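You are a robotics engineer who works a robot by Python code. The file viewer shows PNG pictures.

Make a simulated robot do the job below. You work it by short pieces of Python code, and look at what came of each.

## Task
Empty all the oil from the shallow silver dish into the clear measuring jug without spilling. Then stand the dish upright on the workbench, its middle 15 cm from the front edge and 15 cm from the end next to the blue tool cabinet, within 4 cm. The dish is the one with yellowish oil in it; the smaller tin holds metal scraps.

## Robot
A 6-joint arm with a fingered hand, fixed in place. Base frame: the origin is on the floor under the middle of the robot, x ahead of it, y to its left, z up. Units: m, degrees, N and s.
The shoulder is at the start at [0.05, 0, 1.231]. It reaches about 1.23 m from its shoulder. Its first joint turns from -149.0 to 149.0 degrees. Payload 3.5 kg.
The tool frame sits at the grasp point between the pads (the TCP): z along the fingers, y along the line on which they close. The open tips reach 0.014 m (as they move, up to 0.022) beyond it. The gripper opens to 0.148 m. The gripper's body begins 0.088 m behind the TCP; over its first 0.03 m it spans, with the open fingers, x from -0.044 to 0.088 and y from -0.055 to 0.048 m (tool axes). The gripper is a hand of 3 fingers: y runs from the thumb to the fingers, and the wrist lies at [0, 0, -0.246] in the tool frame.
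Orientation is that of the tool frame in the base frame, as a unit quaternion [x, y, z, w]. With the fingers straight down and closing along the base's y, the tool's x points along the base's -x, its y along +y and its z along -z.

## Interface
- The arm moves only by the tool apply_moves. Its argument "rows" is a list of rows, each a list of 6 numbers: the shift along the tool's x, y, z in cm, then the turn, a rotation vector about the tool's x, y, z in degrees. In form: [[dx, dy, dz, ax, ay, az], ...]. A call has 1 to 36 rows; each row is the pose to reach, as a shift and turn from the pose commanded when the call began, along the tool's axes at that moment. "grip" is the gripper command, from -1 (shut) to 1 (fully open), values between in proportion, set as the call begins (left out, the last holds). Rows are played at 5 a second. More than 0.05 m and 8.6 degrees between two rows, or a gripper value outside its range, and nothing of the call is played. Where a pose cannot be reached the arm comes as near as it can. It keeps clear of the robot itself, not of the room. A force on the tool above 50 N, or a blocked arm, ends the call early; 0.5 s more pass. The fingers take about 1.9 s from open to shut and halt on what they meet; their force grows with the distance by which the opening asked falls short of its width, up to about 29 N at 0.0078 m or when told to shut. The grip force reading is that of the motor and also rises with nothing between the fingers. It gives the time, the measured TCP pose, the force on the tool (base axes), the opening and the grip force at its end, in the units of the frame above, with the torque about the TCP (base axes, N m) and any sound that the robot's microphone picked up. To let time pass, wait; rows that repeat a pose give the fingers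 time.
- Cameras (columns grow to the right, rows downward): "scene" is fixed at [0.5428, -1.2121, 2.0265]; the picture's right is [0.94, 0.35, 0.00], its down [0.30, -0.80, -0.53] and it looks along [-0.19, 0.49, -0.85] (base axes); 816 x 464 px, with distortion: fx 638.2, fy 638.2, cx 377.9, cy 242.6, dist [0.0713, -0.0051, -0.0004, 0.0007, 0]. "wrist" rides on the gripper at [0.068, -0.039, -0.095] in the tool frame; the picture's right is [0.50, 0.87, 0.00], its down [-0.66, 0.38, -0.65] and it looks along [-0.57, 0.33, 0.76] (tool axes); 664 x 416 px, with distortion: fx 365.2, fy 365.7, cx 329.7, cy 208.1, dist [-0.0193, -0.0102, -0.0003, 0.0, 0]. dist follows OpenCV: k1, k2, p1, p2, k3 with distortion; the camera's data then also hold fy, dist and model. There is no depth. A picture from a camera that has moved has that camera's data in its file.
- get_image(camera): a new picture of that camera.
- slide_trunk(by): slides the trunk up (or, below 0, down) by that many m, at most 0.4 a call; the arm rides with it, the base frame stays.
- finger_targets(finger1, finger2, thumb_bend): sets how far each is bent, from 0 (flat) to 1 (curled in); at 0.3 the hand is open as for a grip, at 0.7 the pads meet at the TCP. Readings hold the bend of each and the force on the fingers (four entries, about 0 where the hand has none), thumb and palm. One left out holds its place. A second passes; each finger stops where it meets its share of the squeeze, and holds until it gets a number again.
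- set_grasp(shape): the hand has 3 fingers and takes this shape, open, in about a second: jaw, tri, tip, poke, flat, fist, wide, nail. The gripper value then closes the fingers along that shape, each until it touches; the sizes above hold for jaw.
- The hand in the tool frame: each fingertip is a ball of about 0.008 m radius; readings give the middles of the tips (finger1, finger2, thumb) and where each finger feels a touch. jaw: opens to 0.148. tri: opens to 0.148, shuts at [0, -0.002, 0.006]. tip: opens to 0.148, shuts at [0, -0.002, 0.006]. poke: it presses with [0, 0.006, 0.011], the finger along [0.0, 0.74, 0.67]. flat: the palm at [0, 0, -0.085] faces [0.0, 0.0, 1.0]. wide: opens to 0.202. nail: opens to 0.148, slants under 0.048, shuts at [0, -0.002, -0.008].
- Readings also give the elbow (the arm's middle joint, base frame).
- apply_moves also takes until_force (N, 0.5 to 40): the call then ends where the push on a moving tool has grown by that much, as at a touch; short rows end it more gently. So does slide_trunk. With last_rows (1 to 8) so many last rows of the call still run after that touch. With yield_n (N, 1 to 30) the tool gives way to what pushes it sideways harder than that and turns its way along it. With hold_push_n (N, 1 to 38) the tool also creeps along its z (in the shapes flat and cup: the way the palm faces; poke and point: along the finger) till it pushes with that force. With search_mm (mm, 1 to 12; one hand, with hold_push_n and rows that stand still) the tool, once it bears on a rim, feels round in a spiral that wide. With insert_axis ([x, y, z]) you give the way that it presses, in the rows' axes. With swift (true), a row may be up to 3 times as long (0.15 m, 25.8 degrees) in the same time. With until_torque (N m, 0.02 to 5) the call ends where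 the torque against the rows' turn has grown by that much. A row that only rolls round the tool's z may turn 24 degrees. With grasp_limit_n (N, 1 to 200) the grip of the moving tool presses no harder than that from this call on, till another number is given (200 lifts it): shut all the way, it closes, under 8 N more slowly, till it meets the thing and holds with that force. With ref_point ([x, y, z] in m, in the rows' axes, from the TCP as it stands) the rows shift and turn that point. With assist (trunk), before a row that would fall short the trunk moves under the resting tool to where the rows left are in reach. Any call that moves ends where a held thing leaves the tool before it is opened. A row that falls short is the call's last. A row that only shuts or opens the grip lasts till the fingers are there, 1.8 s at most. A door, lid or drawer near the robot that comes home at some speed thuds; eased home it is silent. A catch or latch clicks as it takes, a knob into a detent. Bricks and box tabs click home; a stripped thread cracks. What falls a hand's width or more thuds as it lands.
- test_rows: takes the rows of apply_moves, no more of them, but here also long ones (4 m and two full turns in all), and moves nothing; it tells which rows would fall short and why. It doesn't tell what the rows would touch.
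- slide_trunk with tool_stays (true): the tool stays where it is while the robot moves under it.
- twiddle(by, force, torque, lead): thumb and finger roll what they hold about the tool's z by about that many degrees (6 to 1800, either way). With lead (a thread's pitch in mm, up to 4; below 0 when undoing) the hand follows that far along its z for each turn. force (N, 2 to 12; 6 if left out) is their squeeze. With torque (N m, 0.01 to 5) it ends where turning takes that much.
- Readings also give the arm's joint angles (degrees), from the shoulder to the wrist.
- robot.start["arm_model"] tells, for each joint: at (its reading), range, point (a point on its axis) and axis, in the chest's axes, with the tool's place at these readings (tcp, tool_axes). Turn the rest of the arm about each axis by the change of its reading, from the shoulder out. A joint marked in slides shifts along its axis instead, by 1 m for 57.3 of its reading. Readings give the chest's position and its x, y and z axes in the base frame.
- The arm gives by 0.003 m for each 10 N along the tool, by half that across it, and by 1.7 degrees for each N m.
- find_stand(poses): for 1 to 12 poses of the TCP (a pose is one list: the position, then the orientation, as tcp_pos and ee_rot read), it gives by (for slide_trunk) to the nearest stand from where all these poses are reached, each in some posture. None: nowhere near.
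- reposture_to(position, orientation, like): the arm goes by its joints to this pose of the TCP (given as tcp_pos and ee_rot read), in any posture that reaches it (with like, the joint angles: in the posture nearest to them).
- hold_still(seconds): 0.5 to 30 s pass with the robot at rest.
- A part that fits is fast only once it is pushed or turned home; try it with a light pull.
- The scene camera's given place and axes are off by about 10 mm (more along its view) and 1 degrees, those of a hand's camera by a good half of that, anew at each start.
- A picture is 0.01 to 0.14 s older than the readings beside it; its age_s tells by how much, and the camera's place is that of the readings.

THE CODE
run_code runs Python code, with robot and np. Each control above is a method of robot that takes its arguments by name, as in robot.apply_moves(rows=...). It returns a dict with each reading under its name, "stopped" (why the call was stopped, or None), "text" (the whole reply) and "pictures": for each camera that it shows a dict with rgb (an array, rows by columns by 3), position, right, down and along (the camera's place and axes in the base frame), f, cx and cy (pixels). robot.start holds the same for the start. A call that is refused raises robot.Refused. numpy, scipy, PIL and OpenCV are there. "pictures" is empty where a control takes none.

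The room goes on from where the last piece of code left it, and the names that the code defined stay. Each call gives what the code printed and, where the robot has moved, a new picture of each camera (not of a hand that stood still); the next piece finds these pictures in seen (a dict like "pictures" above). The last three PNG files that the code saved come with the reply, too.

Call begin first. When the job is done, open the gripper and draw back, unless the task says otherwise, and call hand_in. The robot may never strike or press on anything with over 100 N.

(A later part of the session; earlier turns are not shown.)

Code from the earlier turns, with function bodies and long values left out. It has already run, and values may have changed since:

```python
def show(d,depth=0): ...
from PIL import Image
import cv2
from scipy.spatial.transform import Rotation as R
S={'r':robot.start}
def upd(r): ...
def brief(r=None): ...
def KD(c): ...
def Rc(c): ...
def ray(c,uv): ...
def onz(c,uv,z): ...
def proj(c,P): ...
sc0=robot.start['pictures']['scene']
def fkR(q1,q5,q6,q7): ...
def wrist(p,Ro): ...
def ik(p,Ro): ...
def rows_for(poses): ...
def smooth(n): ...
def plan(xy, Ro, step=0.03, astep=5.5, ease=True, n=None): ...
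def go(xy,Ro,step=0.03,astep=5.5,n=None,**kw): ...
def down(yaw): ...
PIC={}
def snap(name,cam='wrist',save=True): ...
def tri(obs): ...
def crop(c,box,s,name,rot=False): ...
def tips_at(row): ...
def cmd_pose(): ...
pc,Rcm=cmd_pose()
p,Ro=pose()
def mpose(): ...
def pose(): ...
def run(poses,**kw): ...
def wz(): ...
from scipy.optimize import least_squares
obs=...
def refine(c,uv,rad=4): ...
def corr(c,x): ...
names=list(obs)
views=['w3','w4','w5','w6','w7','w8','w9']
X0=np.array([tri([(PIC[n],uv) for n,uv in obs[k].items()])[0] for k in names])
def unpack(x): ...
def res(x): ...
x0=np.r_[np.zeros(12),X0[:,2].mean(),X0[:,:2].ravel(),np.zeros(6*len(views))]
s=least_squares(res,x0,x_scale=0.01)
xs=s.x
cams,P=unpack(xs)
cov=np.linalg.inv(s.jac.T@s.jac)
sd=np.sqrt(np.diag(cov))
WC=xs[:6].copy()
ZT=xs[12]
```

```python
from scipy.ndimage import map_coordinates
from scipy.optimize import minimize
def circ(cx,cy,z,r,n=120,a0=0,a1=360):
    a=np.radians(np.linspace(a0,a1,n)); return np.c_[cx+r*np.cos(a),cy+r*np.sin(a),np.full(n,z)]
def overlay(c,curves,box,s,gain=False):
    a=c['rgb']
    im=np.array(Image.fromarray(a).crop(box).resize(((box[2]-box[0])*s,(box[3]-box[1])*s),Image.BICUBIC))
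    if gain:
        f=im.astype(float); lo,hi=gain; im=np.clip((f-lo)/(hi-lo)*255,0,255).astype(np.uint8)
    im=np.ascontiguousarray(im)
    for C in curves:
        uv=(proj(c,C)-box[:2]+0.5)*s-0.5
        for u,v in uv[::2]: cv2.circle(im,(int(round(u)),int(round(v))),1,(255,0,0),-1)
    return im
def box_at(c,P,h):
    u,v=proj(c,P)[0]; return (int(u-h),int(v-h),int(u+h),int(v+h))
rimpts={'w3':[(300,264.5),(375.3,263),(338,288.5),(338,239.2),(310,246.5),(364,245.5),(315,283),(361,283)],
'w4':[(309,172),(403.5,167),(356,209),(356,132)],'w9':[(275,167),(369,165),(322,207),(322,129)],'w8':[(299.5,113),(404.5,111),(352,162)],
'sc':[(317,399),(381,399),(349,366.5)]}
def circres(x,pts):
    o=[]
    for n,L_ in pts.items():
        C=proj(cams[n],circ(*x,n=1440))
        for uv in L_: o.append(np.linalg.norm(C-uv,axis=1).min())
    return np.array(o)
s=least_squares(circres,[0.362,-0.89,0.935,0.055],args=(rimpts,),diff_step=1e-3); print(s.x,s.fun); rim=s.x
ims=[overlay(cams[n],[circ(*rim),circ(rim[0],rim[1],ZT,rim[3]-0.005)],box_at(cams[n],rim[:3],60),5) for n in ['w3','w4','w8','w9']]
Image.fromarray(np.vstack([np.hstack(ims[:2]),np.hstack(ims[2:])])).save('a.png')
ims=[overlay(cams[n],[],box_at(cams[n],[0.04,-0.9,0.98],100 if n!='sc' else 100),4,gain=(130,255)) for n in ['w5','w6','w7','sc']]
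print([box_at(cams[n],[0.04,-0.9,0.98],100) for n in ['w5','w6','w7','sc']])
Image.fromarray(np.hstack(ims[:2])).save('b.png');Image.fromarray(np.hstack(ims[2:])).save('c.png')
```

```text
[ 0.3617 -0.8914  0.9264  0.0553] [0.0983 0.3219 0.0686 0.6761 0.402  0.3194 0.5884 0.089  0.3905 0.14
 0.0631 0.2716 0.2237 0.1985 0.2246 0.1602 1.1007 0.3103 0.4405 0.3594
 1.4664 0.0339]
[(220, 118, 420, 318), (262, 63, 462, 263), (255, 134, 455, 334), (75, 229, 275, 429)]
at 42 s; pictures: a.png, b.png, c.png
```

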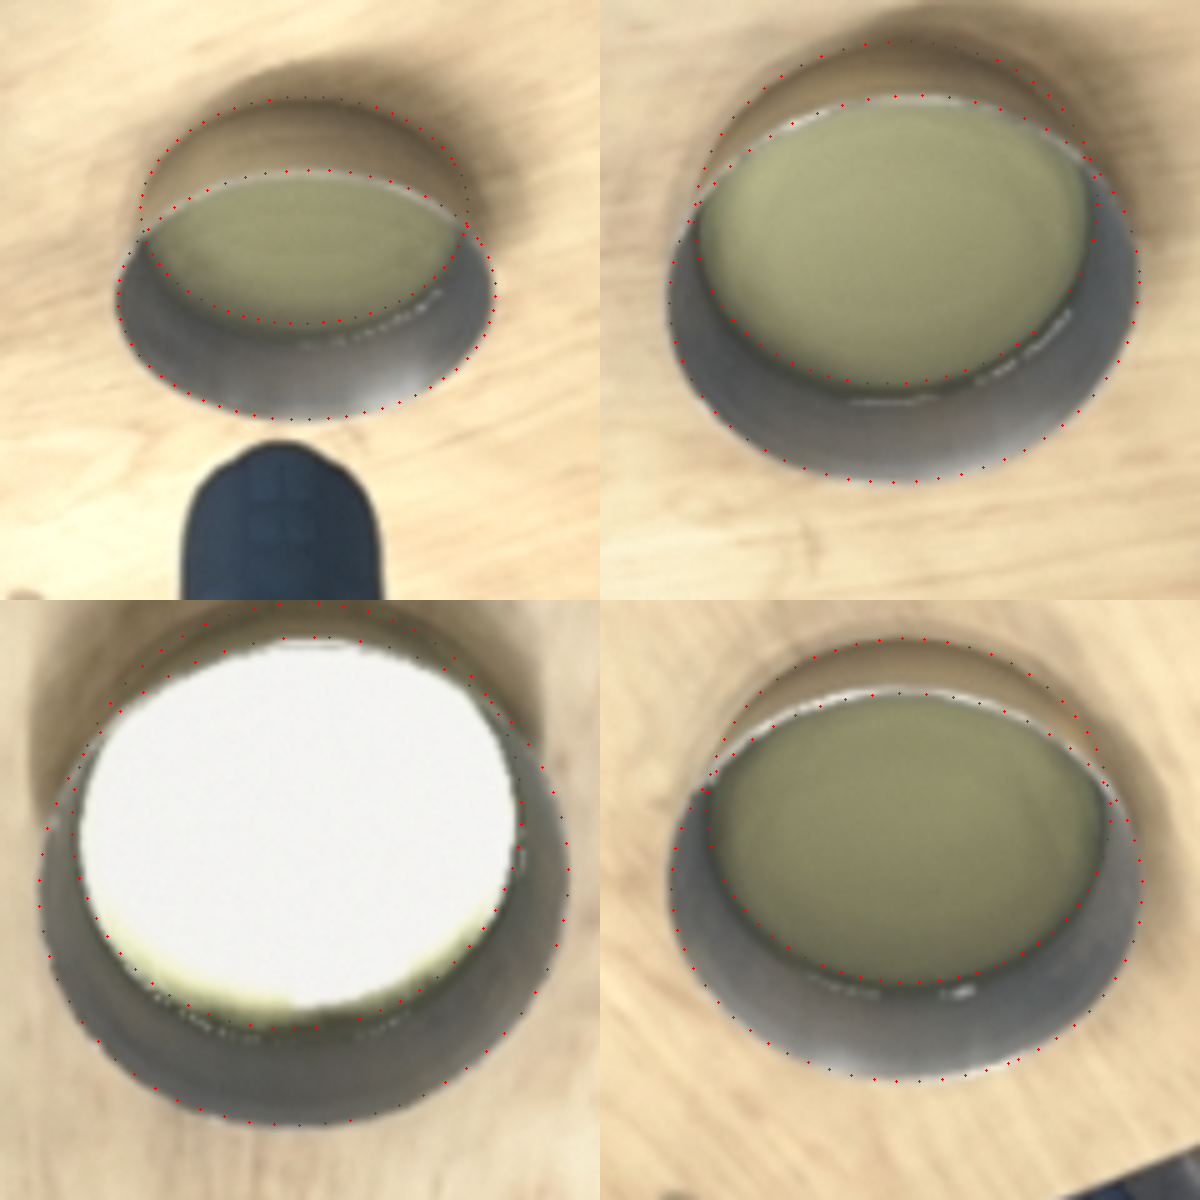

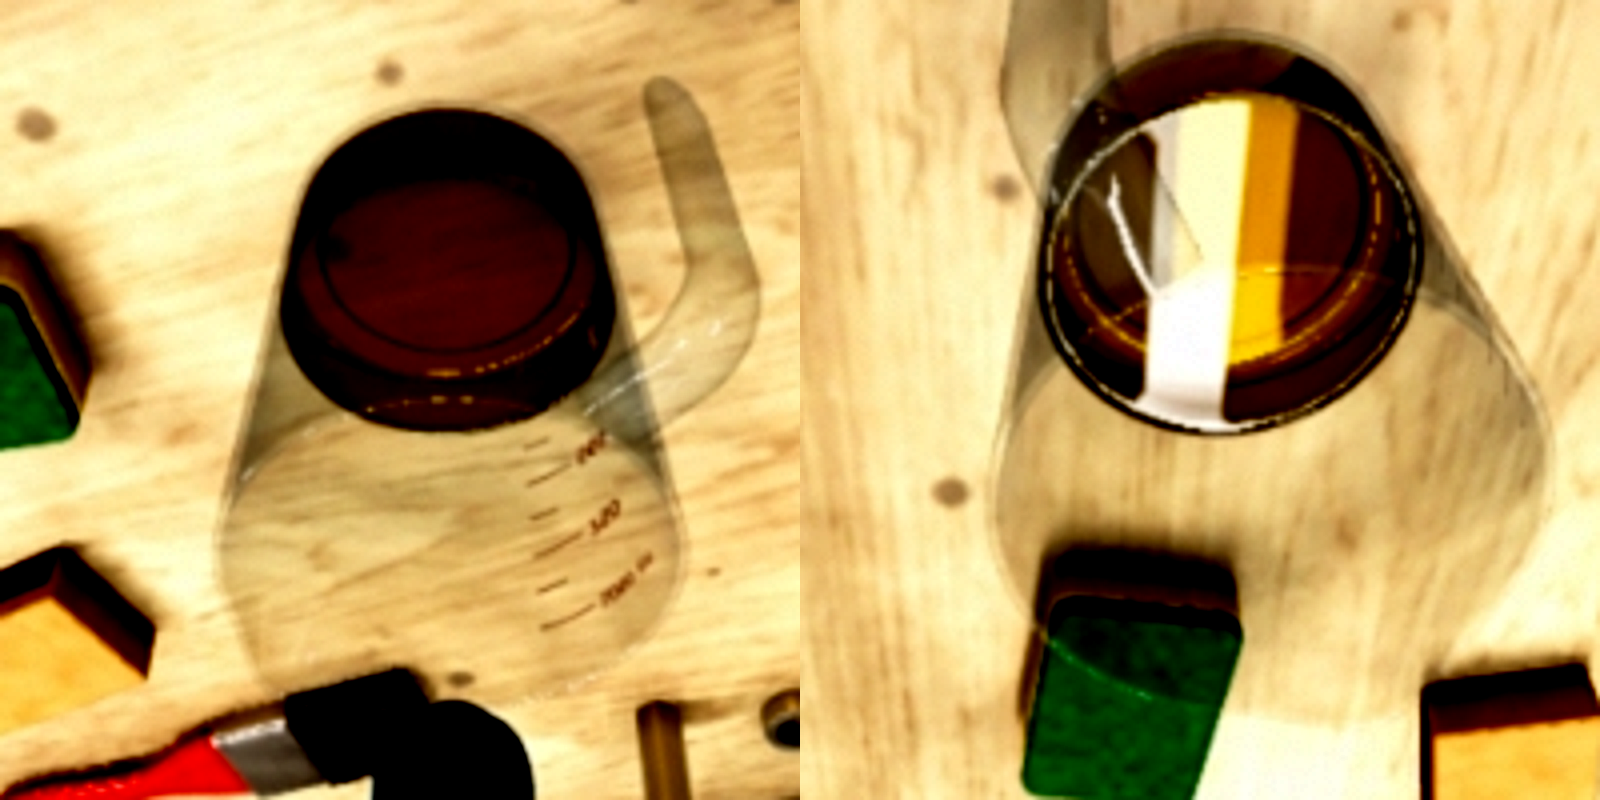

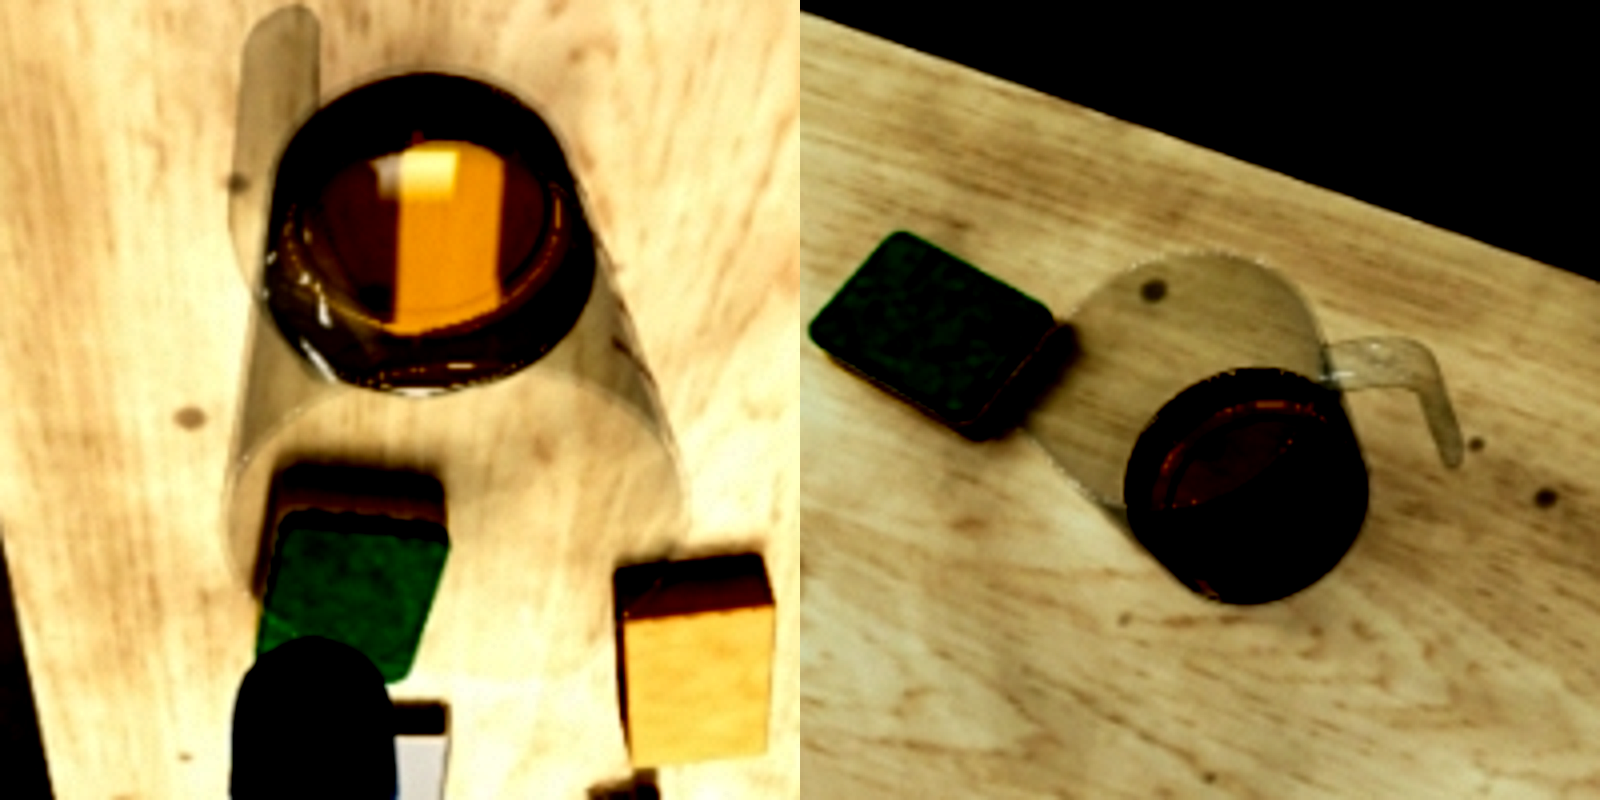

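```python
def cv(pts,org,off=0,s=4): return [((x-off+.5)/s-.5+org[0],(y+.5)/s-.5+org[1]) for x,y in pts]
jp={'w5':cv([(218,550),(250,470),(320,417),(660,480),(688,555),(660,640),(570,685)],(220,118)),
'w6':cv([(995,490),(1030,390),(1100,328),(1200,280),(1300,265),(1420,288),(1500,345),(1553,450),(1530,545),(1040,632),(1140,690)],(262,63),800),
'w7':cv([(224,520),(250,450),(330,395),(540,372),(620,405),(688,500)],(255,134)),
'sc':cv([(1100,285),(1200,250),(1270,265),(1325,340),(1060,465),(1120,505),(1220,500)],(75,229),800)}
s=least_squares(circres,[0.04,-0.9,1.04,0.058],args=(jp,),diff_step=1e-3); print(s.x,s.fun); jug=s.x
ims=[overlay(cams[n],[circ(*jug),circ(jug[0],jug[1],ZT,0.048)],box_at(cams[n],[0.04,-0.9,0.98],100),3,gain=(60,255)) for n in ['w5','w6','w7','sc']]
Image.fromarray(np.vstack([np.hstack(ims[:2]),np.hstack(ims[2:])])).save('a.png')
```

```text
[ 0.0505 -0.9092  1.0365  0.0589] [0.1798 0.8704 1.9149 0.1077 0.2257 2.4852 0.5442 1.4722 0.1862 0.8906
 0.2286 0.4221 0.7585 0.1561 0.8602 0.8587 0.0804 0.7261 0.5502 0.0925
 0.9733 0.9441 1.2927 0.0842 0.4086 0.4739 0.6521 0.8588 1.0469 0.1832
 1.0277]
at 42 s; pictures: a.png
```

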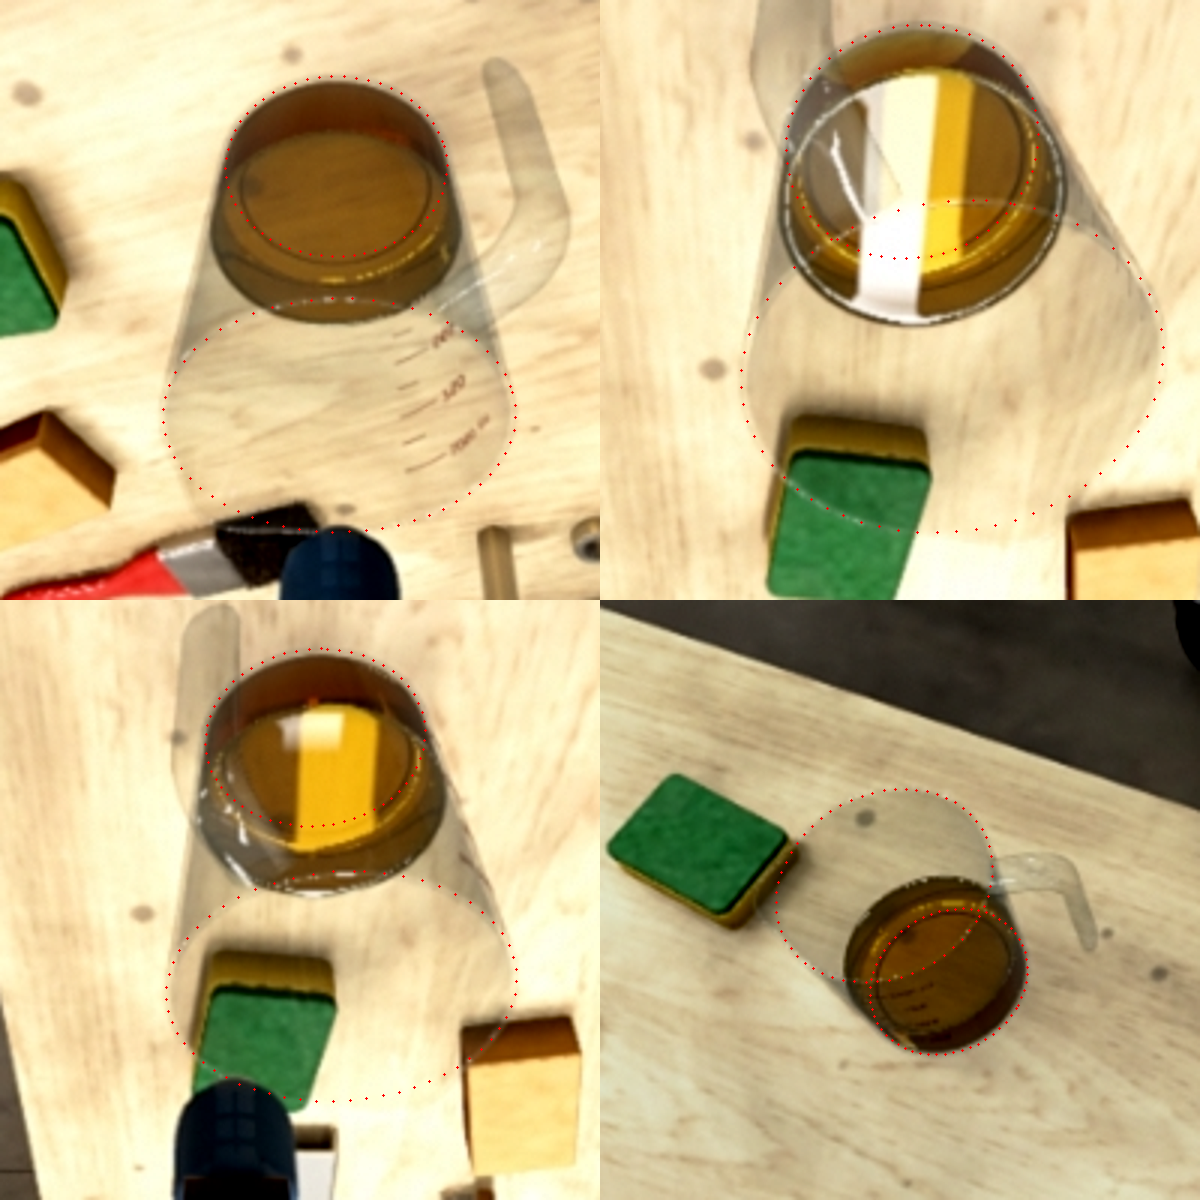

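```python
r=go([0.30,-0.85],down(-170)); r=go(rim[:2],down(-270)); brief(); wz()
snap('w10')
for g in (0.7,0.5,0.4,0.3):
    r=upd(robot.apply_moves(rows=[[0]*6]*4,grip=g)); print(g,r['width'],r['bend'],r['fingertips'])
```

```text
{'t': 54.8, 'stopped': None, 'tcp_pos': [0.3616, -0.8921, 1.1849], 'ee_rot': [0.708, -0.706, -0.001, -0.001], 'contact_force': [0.4, -0.4, 0.4], 'wrist_torque': [-0.03, -0.01, -0.05], 'width': 0.148, 'finger_force': 0.0, 'joint angles': [70.7, 0.0, 13.8, 15.1, 0.0, -90.1, 109.1], 'trunk travel left (down, up)': [-0.946, 0.024]}
cmd wrist z 1.4298 chest 1.4307
0.7 0.1245 [0.36, 0.36, 0.37] [[0.0609, 0.0352, 0.0059], [-0.061, 0.035, 0.0066], [0.0007, -0.0715, 0.0062]]
0.5 0.109 [0.4, 0.4, 0.41] [[0.0542, 0.0316, 0.0066], [-0.0538, 0.0325, 0.0063], [0.0, -0.0638, 0.0054]]
0.4 0.1029 [0.42, 0.42, 0.43] [[0.0508, 0.0299, 0.0065], [-0.0513, 0.0303, 0.0069], [-0.0009, -0.0597, 0.0061]]
0.3 0.0964 [0.44, 0.44, 0.45] [[0.0477, 0.0279, 0.0057], [-0.0476, 0.0275, 0.0046], [0.0002, -0.0563, 0.0059]]
at 61 s; pictures: scene, wrist, w10.png
```

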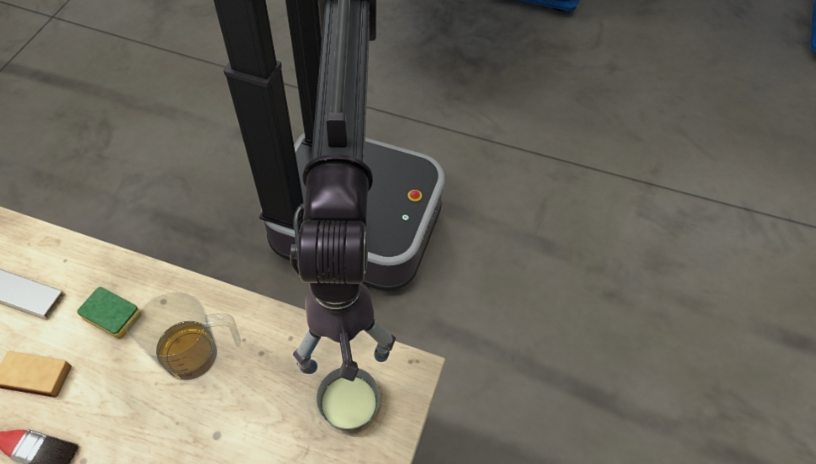

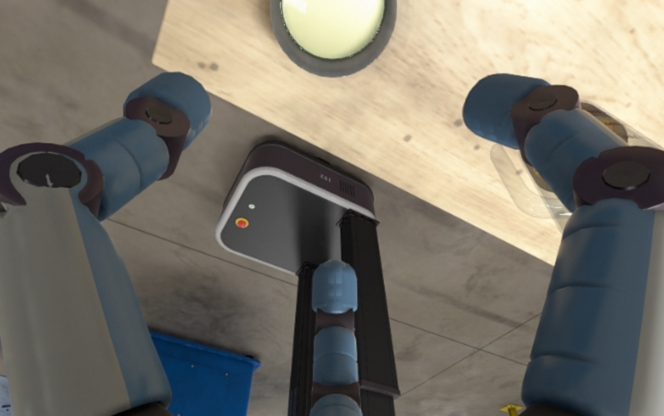

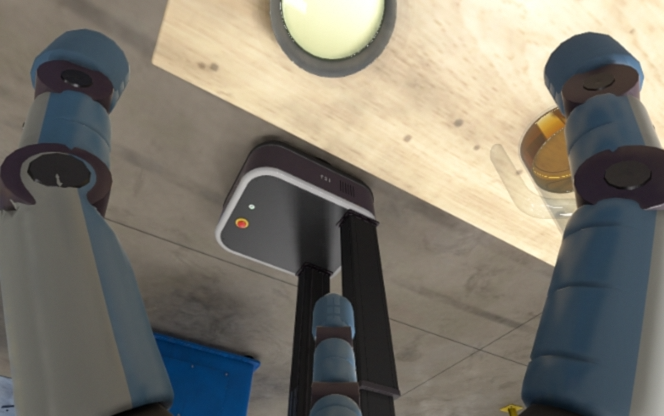

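```python
r=upd(robot.apply_moves(rows=[[0]*6]*5,grip=1))
r=upd(robot.slide_trunk(by=-0.19,until_force=5)); brief(); wz()
c=corr(snap('w11',save=False),WC)
Image.fromarray(overlay(c,[circ(*rim),circ(rim[0],rim[1],ZT,0.05)],(0,0,664,416),2)).save('a.png')
```

```text
{'t': 75.4, 'stopped': None, 'tcp_pos': [0.3625, -0.892, 0.9957], 'ee_rot': [0.708, -0.706, -0.001, -0.001], 'contact_force': [0.0, -0.5, 0.3], 'wrist_torque': [0.04, 0.03, -0.01], 'width': 0.1473, 'finger_force': 0.1, 'joint angles': [70.7, 0.0, 13.9, 15.1, 0.0, -90.2, 109.1], 'trunk travel left (down, up)': [-0.756, 0.214]}
cmd wrist z 1.2408 chest 1.2405
at 75 s; pictures: scene, wrist, a.png
```

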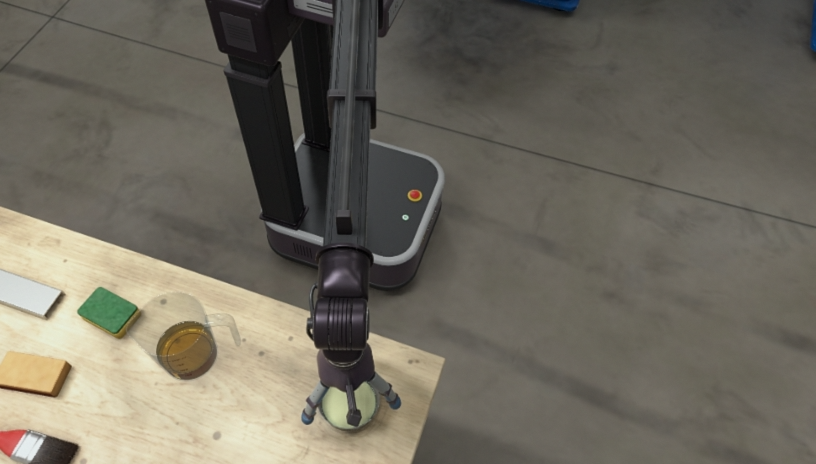

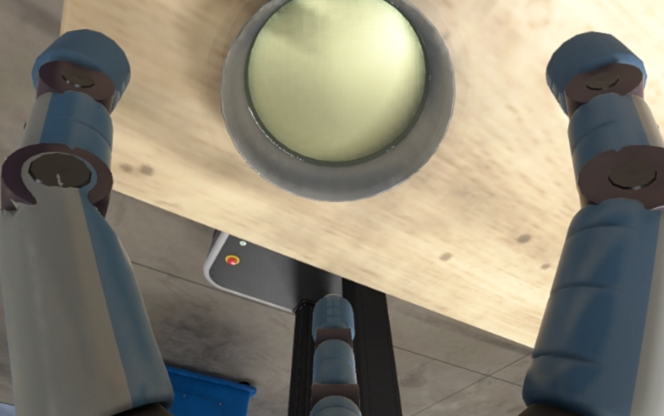

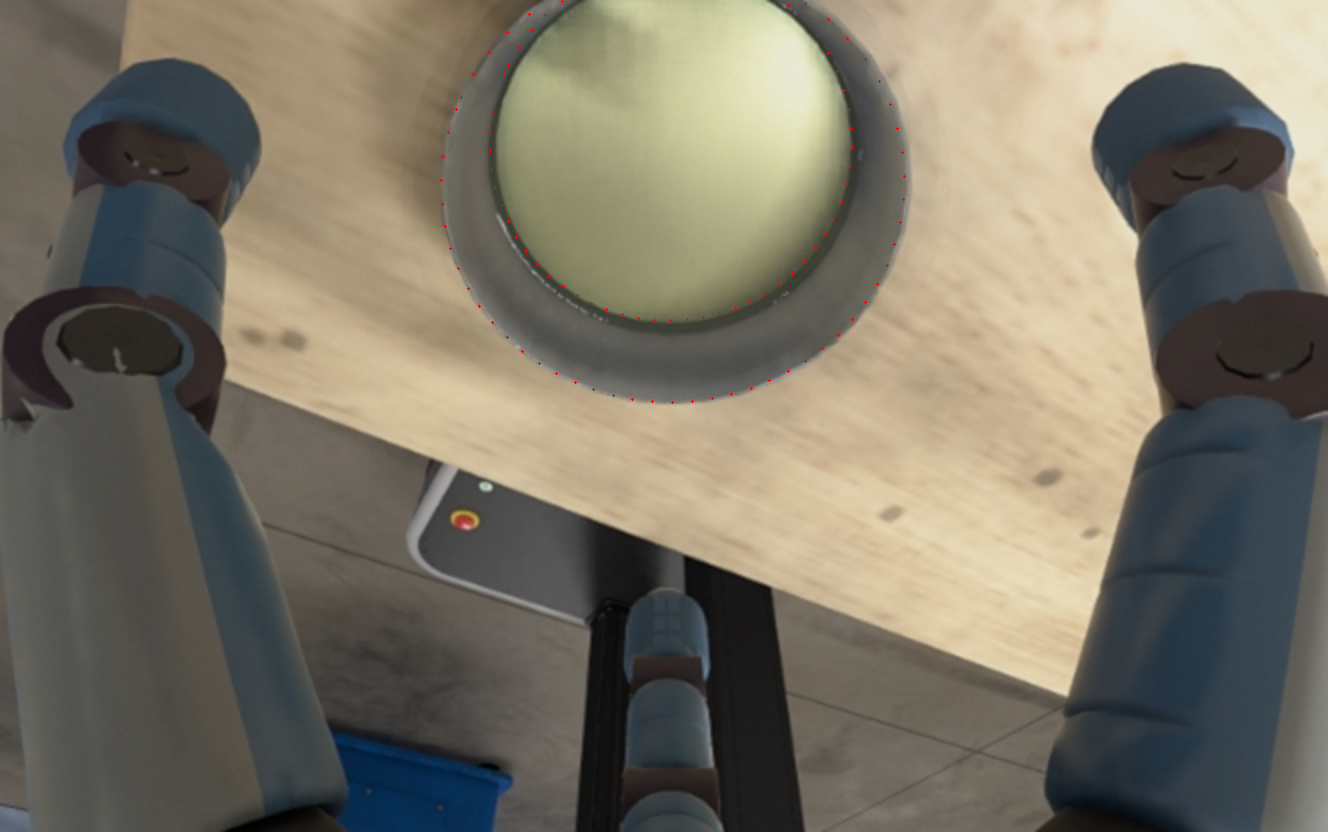

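```python
r=upd(robot.slide_trunk(by=-0.07,until_force=4)); brief(); print(r['finger forces'])
c=corr(snap('w12',save=False),WC)
Image.fromarray(overlay(c,[circ(*rim),circ(rim[0],rim[1],ZT,0.05)],(0,0,664,416),2)).save('a.png')
for i in range(8):
    if r['stopped']: break
    r=upd(robot.slide_trunk(by=-0.004,until_force=2.5)); print(r['tcp_pos'],r['contact_force'],r['finger forces'],r['stopped'])
    if r['contact_force'][2]>2: break
print(r['text'])
```

```text
{'t': 80.3, 'stopped': None, 'tcp_pos': [0.3619, -0.8905, 0.9246], 'ee_rot': [0.708, -0.706, -0.001, -0.001], 'contact_force': [-0.4, -0.8, -0.4], 'wrist_torque': [-0.03, 0.02, 0.0], 'width': 0.1473, 'finger_force': 0.2, 'joint angles': [70.7, 0.0, 13.9, 15.1, 0.0, -90.1, 109.1], 'trunk travel left (down, up)': [-0.686, 0.284]}
[0.1, 0.0, 0.0, 0.0, 0.1, 0.0]
[0.3614, -0.8913, 0.9217] [-0.3, -0.5, -0.7] [0.0, 0.0, 0.1, 0.0, 0.0, 0.0] None
[0.3617, -0.8907, 0.9157] [0.8, -0.1, 0.8] [0.0, 0.0, 0.1, 0.0, 0.0, 0.0] None
[0.3627, -0.892, 0.9129] [-0.4, -0.5, 0.9] [0.4, 0.2, 0.0, 0.0, 0.9, 0.0] None
[0.3625, -0.8918, 0.9124] [0.6, -0.7, 3.5] [1.8, 0.7, 0.0, 0.0, 0.6, 0.1] the force on the tool changed by as much as was asked; the commanded pose is now the measured one
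t: 83.9
tcp_pos: [0.3625, -0.8918, 0.9124]
ee_rot: [0.708, -0.706, 0.0, 0.001]
contact_force: [0.6, -0.7, 3.5]
wrist_torque: [-0.07, 0.06, 0.03]
width: 0.1468
finger_force: 0.1
shape: jaw
bend: [0.29, 0.3, 0.31]
finger forces: [1.8, 0.7, 0.0, 0.0, 0.6, 0.1]
fingertips: [[0.0708, 0.0408, 0.0061], [-0.071, 0.0412, 0.0056], [0.0001, -0.0845, 0.0045]]
touch: [[0.0708, 0.0412, 0.0123], [-0.0707, 0.0413, 0.0135], [0.0006, -0.0837, 0.0119]]
joint angles: [70.7, 0.0, 13.9, 15.0, -0.1, -90.1, 109.1]
elbow: [0.329, -0.7973, 1.1576]
trunk travel left (down, up): [-0.673, 0.297]
chest position: [0.0006, 0.0005, 1.158]
chest axes: [[1.0, 0.0001, 0.0002], [-0.0001, 1.0, -0.0003], [-0.0002, 0.0003, 1.0]]
stopped: the force on the tool changed by as much as was asked; the commanded pose is now the measured one
at 84 s; pictures: scene, wrist, a.png
```

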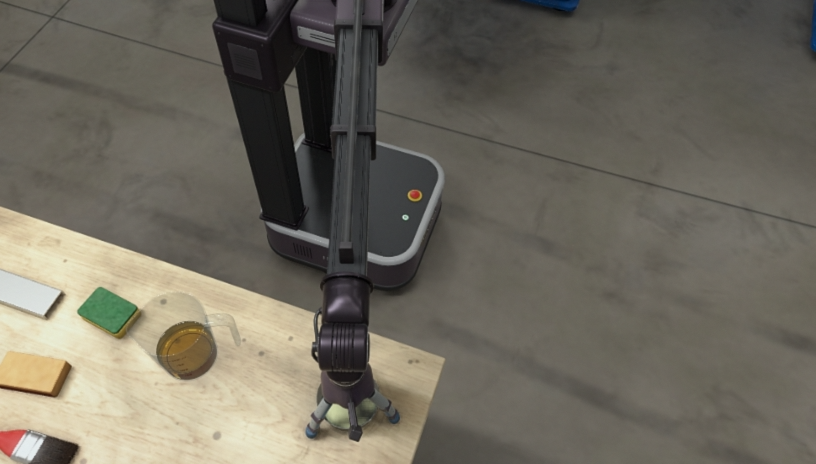

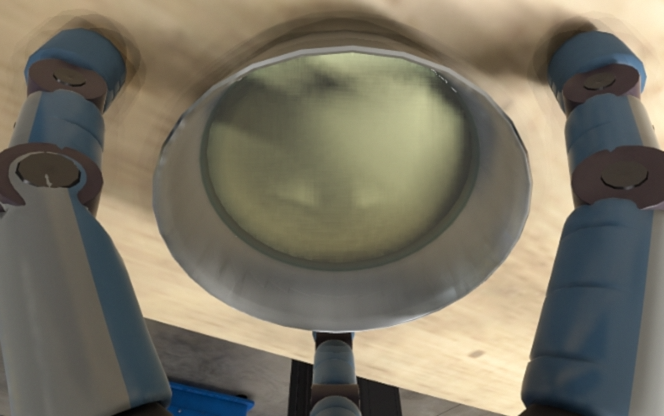

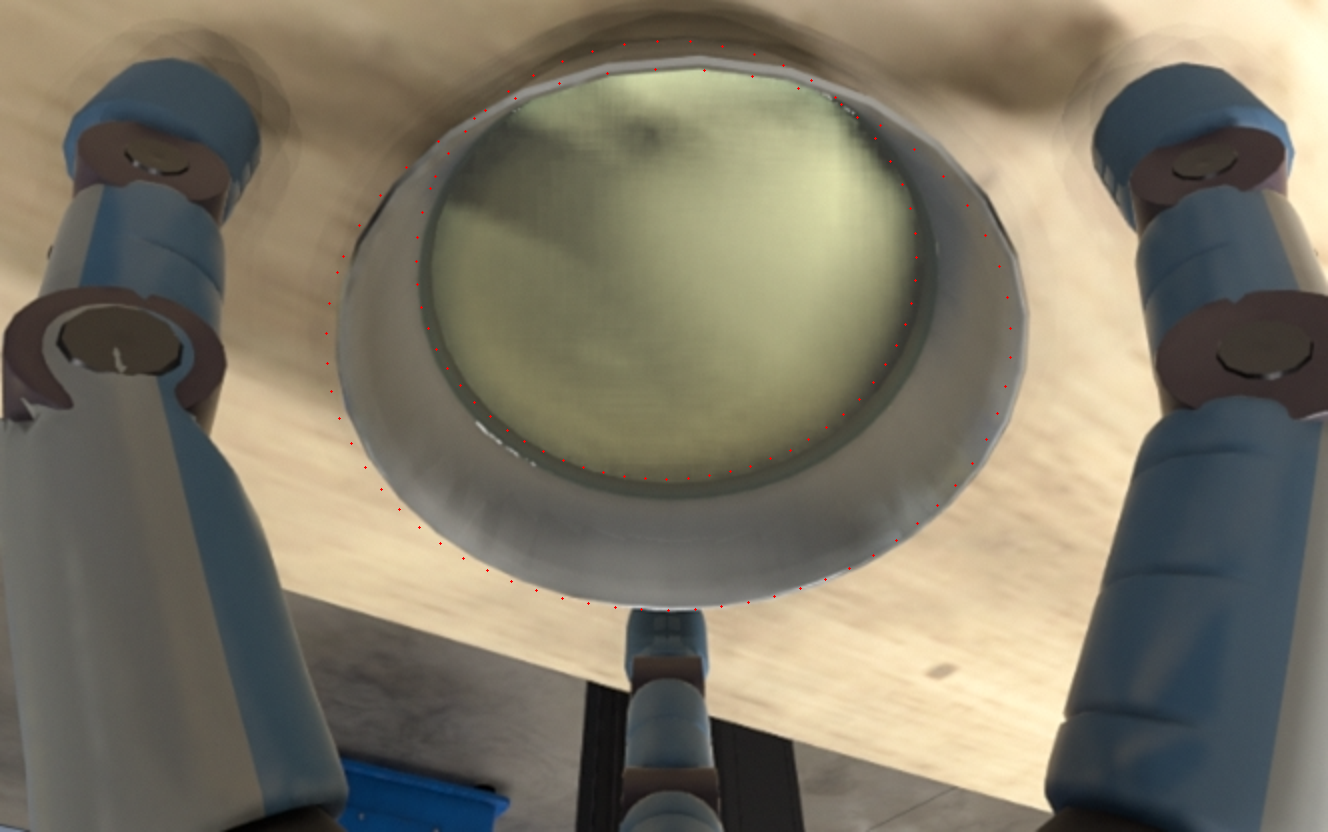

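```python
r=upd(robot.slide_trunk(by=0.007)); brief()
def res2(x): return np.r_[res(x),(x[12]-0.900)/0.0005]
s=least_squares(res2,xs,x_scale=0.01); xs2=s.x; cams,P=unpack(xs2); WC=xs2[:6].copy(); SC=xs2[6:12].copy(); ZT=0.9
print(WC,s.cost,P[-1])
jug=least_squares(circres,jug,args=(jp,),diff_step=1e-3).x; print('jug',jug)
rim=least_squares(circres,rim,args=(rimpts,),diff_step=1e-3).x; print('rim',rim)
cams['w12']=corr(PIC['w12'],WC)
rp={'w12':cv([(336,330),(360,235),(440,140),(560,75),(690,56),(850,88),(960,165),(1029,320),(1000,430),(900,540),(670,610),(470,548),(370,450)],(0,0),s=2)}
s=least_squares(circres,rim,args=(rp,),diff_step=1e-3); print('close',s.x,s.fun)
c=corr(snap('w13',save=False),WC)
Image.fromarray(overlay(c,[circ(*s.x),circ(s.x[0],s.x[1],ZT,0.05)],(0,0,664,416),2)).save('a.png')
```

```text
{'t': 84.6, 'stopped': None, 'tcp_pos': [0.3627, -0.8913, 0.9191], 'ee_rot': [0.708, -0.706, -0.001, -0.002], 'contact_force': [-0.8, 0.2, 0.4], 'wrist_torque': [-0.03, -0.02, 0.0], 'width': 0.1481, 'finger_force': 0.0, 'joint angles': [70.7, 0.0, 13.9, 15.0, 0.0, -90.2, 109.1], 'trunk travel left (down, up)': [-0.68, 0.29]}
[-0.0031  0.0028 -0.007   0.0005  0.0052 -0.0019] 8.357405670235156 [ 0.4976 -0.7488  0.8999]
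jug [ 0.0509 -0.909   1.0445  0.0587]
rim [ 0.3615 -0.8913  0.9345  0.0552]
close [ 0.3606 -0.8936  0.9341  0.0551] [0.5894 0.6565 0.4404 0.451  0.1334 0.4473 0.542  0.9513 0.6631 0.2998
 1.9988 1.4929 0.9321]
at 85 s; pictures: scene, wrist, a.png
```

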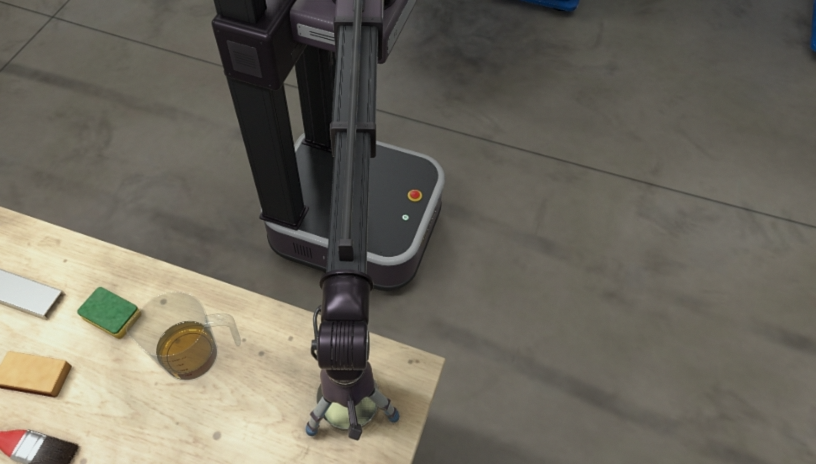

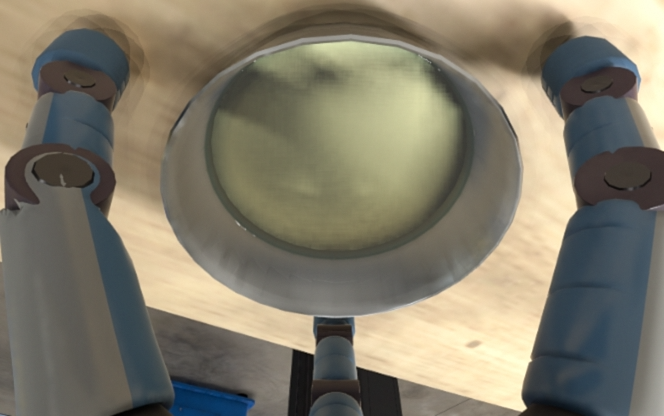

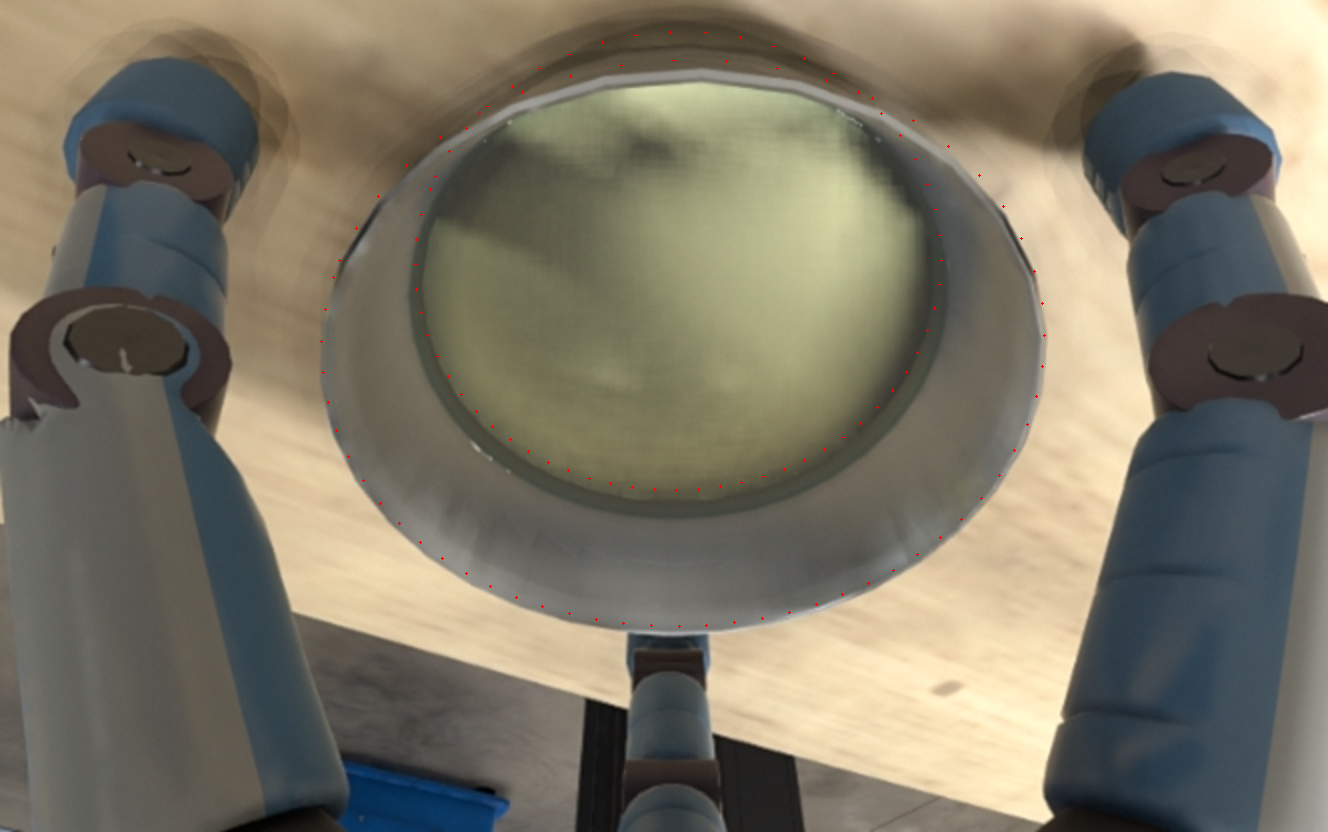

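```python
r=go([0.3612,-0.8925],down(-270),n=3)
r=upd(robot.apply_moves(rows=[[0]*6]*4,grip=0.7)); print(r['finger forces'],r['width'])
r=upd(robot.apply_moves(rows=[[0]*6]*12,grip=-1,grasp_limit_n=6)); print(r['text'])
```

```text
[0.0, 0.0, 0.0, 0.0, 0.0, 0.0] 0.125
t: 90.9
tcp_pos: [0.359, -0.8934, 0.9192]
ee_rot: [0.708, -0.706, -0.001, 0.0]
contact_force: [0.7, -0.1, -0.3]
mean force: [0.21, 0.02, 0.08]
wrist_torque: [-0.03, 0.07, -0.01]
width: 0.0996
finger_force: 6.1
shape: jaw
bend: [0.44, 0.43, 0.43]
finger forces: [6.0, 6.1, 0.1, 0.0, 4.8, 0.0]
fingertips: [[0.0479, 0.0294, 0.0054], [-0.05, 0.0295, 0.0065], [-0.0005, -0.0587, 0.0059]]
touch: [[0.0427, 0.0271, 0.0054], [-0.0453, 0.0271, 0.0047], [-0.0004, -0.0553, -0.0161]]
joint angles: [70.8, 0.0, 13.9, 15.1, -0.1, -90.2, 109.1]
elbow: [0.3275, -0.8002, 1.1654]
joints allow a turn about the tool's z of: [60.0, -280.0]
trunk travel left (down, up): [-0.68, 0.29]
chest position: [0.0001, -0.0006, 1.1663]
chest axes: [[1.0, 0.0, 0.0], [0.0, 1.0, 0.0001], [0.0, -0.0001, 1.0]]
at 91 s; pictures: scene, wrist
```

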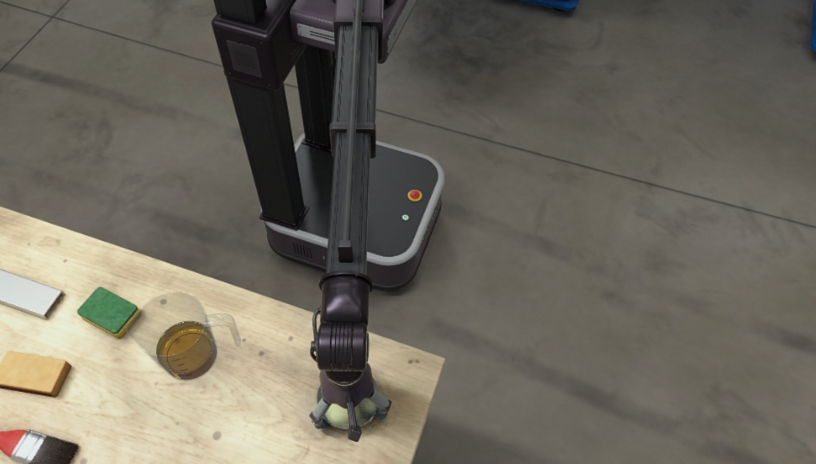

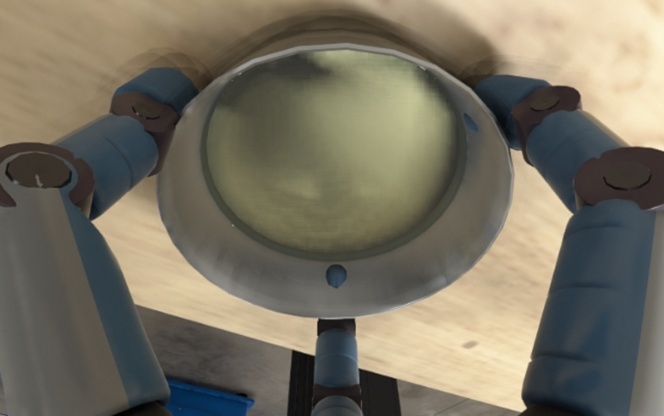

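```python
snap('g0',save=False)
r=upd(robot.slide_trunk(by=0.015,until_force=15)); 
r=upd(robot.hold_still(seconds=2)); print(r['text'])
snap('g1',save=False)
Image.fromarray(np.vstack([PIC['g0']['rgb'],PIC['g1']['rgb']])).resize((1328,1664),Image.BICUBIC).save('a.png')
```

```text
t: 94.4
tcp_pos: [0.3624, -0.8935, 0.9346]
ee_rot: [0.708, -0.706, -0.001, -0.002]
contact_force: [-0.1, -0.6, -1.9]
mean force: [-0.02, 0.04, -1.31]
wrist_torque: [-0.01, -0.02, -0.01]
width: 0.097
finger_force: 6.0
shape: jaw
bend: [0.46, 0.44, 0.43]
finger forces: [3.6, 4.7, 0.0, 0.0, 5.6, 0.0]
fingertips: [[0.0451, 0.0278, 0.0061], [-0.0484, 0.0297, 0.0057], [-0.0002, -0.0601, 0.0064]]
touch: [[0.04, 0.0258, 0.0048], [-0.0431, 0.0261, 0.0049], [-0.0011, -0.055, -0.0171]]
joint angles: [70.8, 0.0, 13.9, 15.1, 0.0, -90.1, 109.0]
elbow: [0.3258, -0.8007, 1.1836]
trunk travel left (down, up): [-0.695, 0.275]
chest position: [0.0009, -0.0009, 1.1798]
chest axes: [[1.0, 0.0, 0.0], [0.0, 1.0, 0.0002], [0.0, -0.0002, 1.0]]
at 95 s; pictures: scene, wrist, a.png
```

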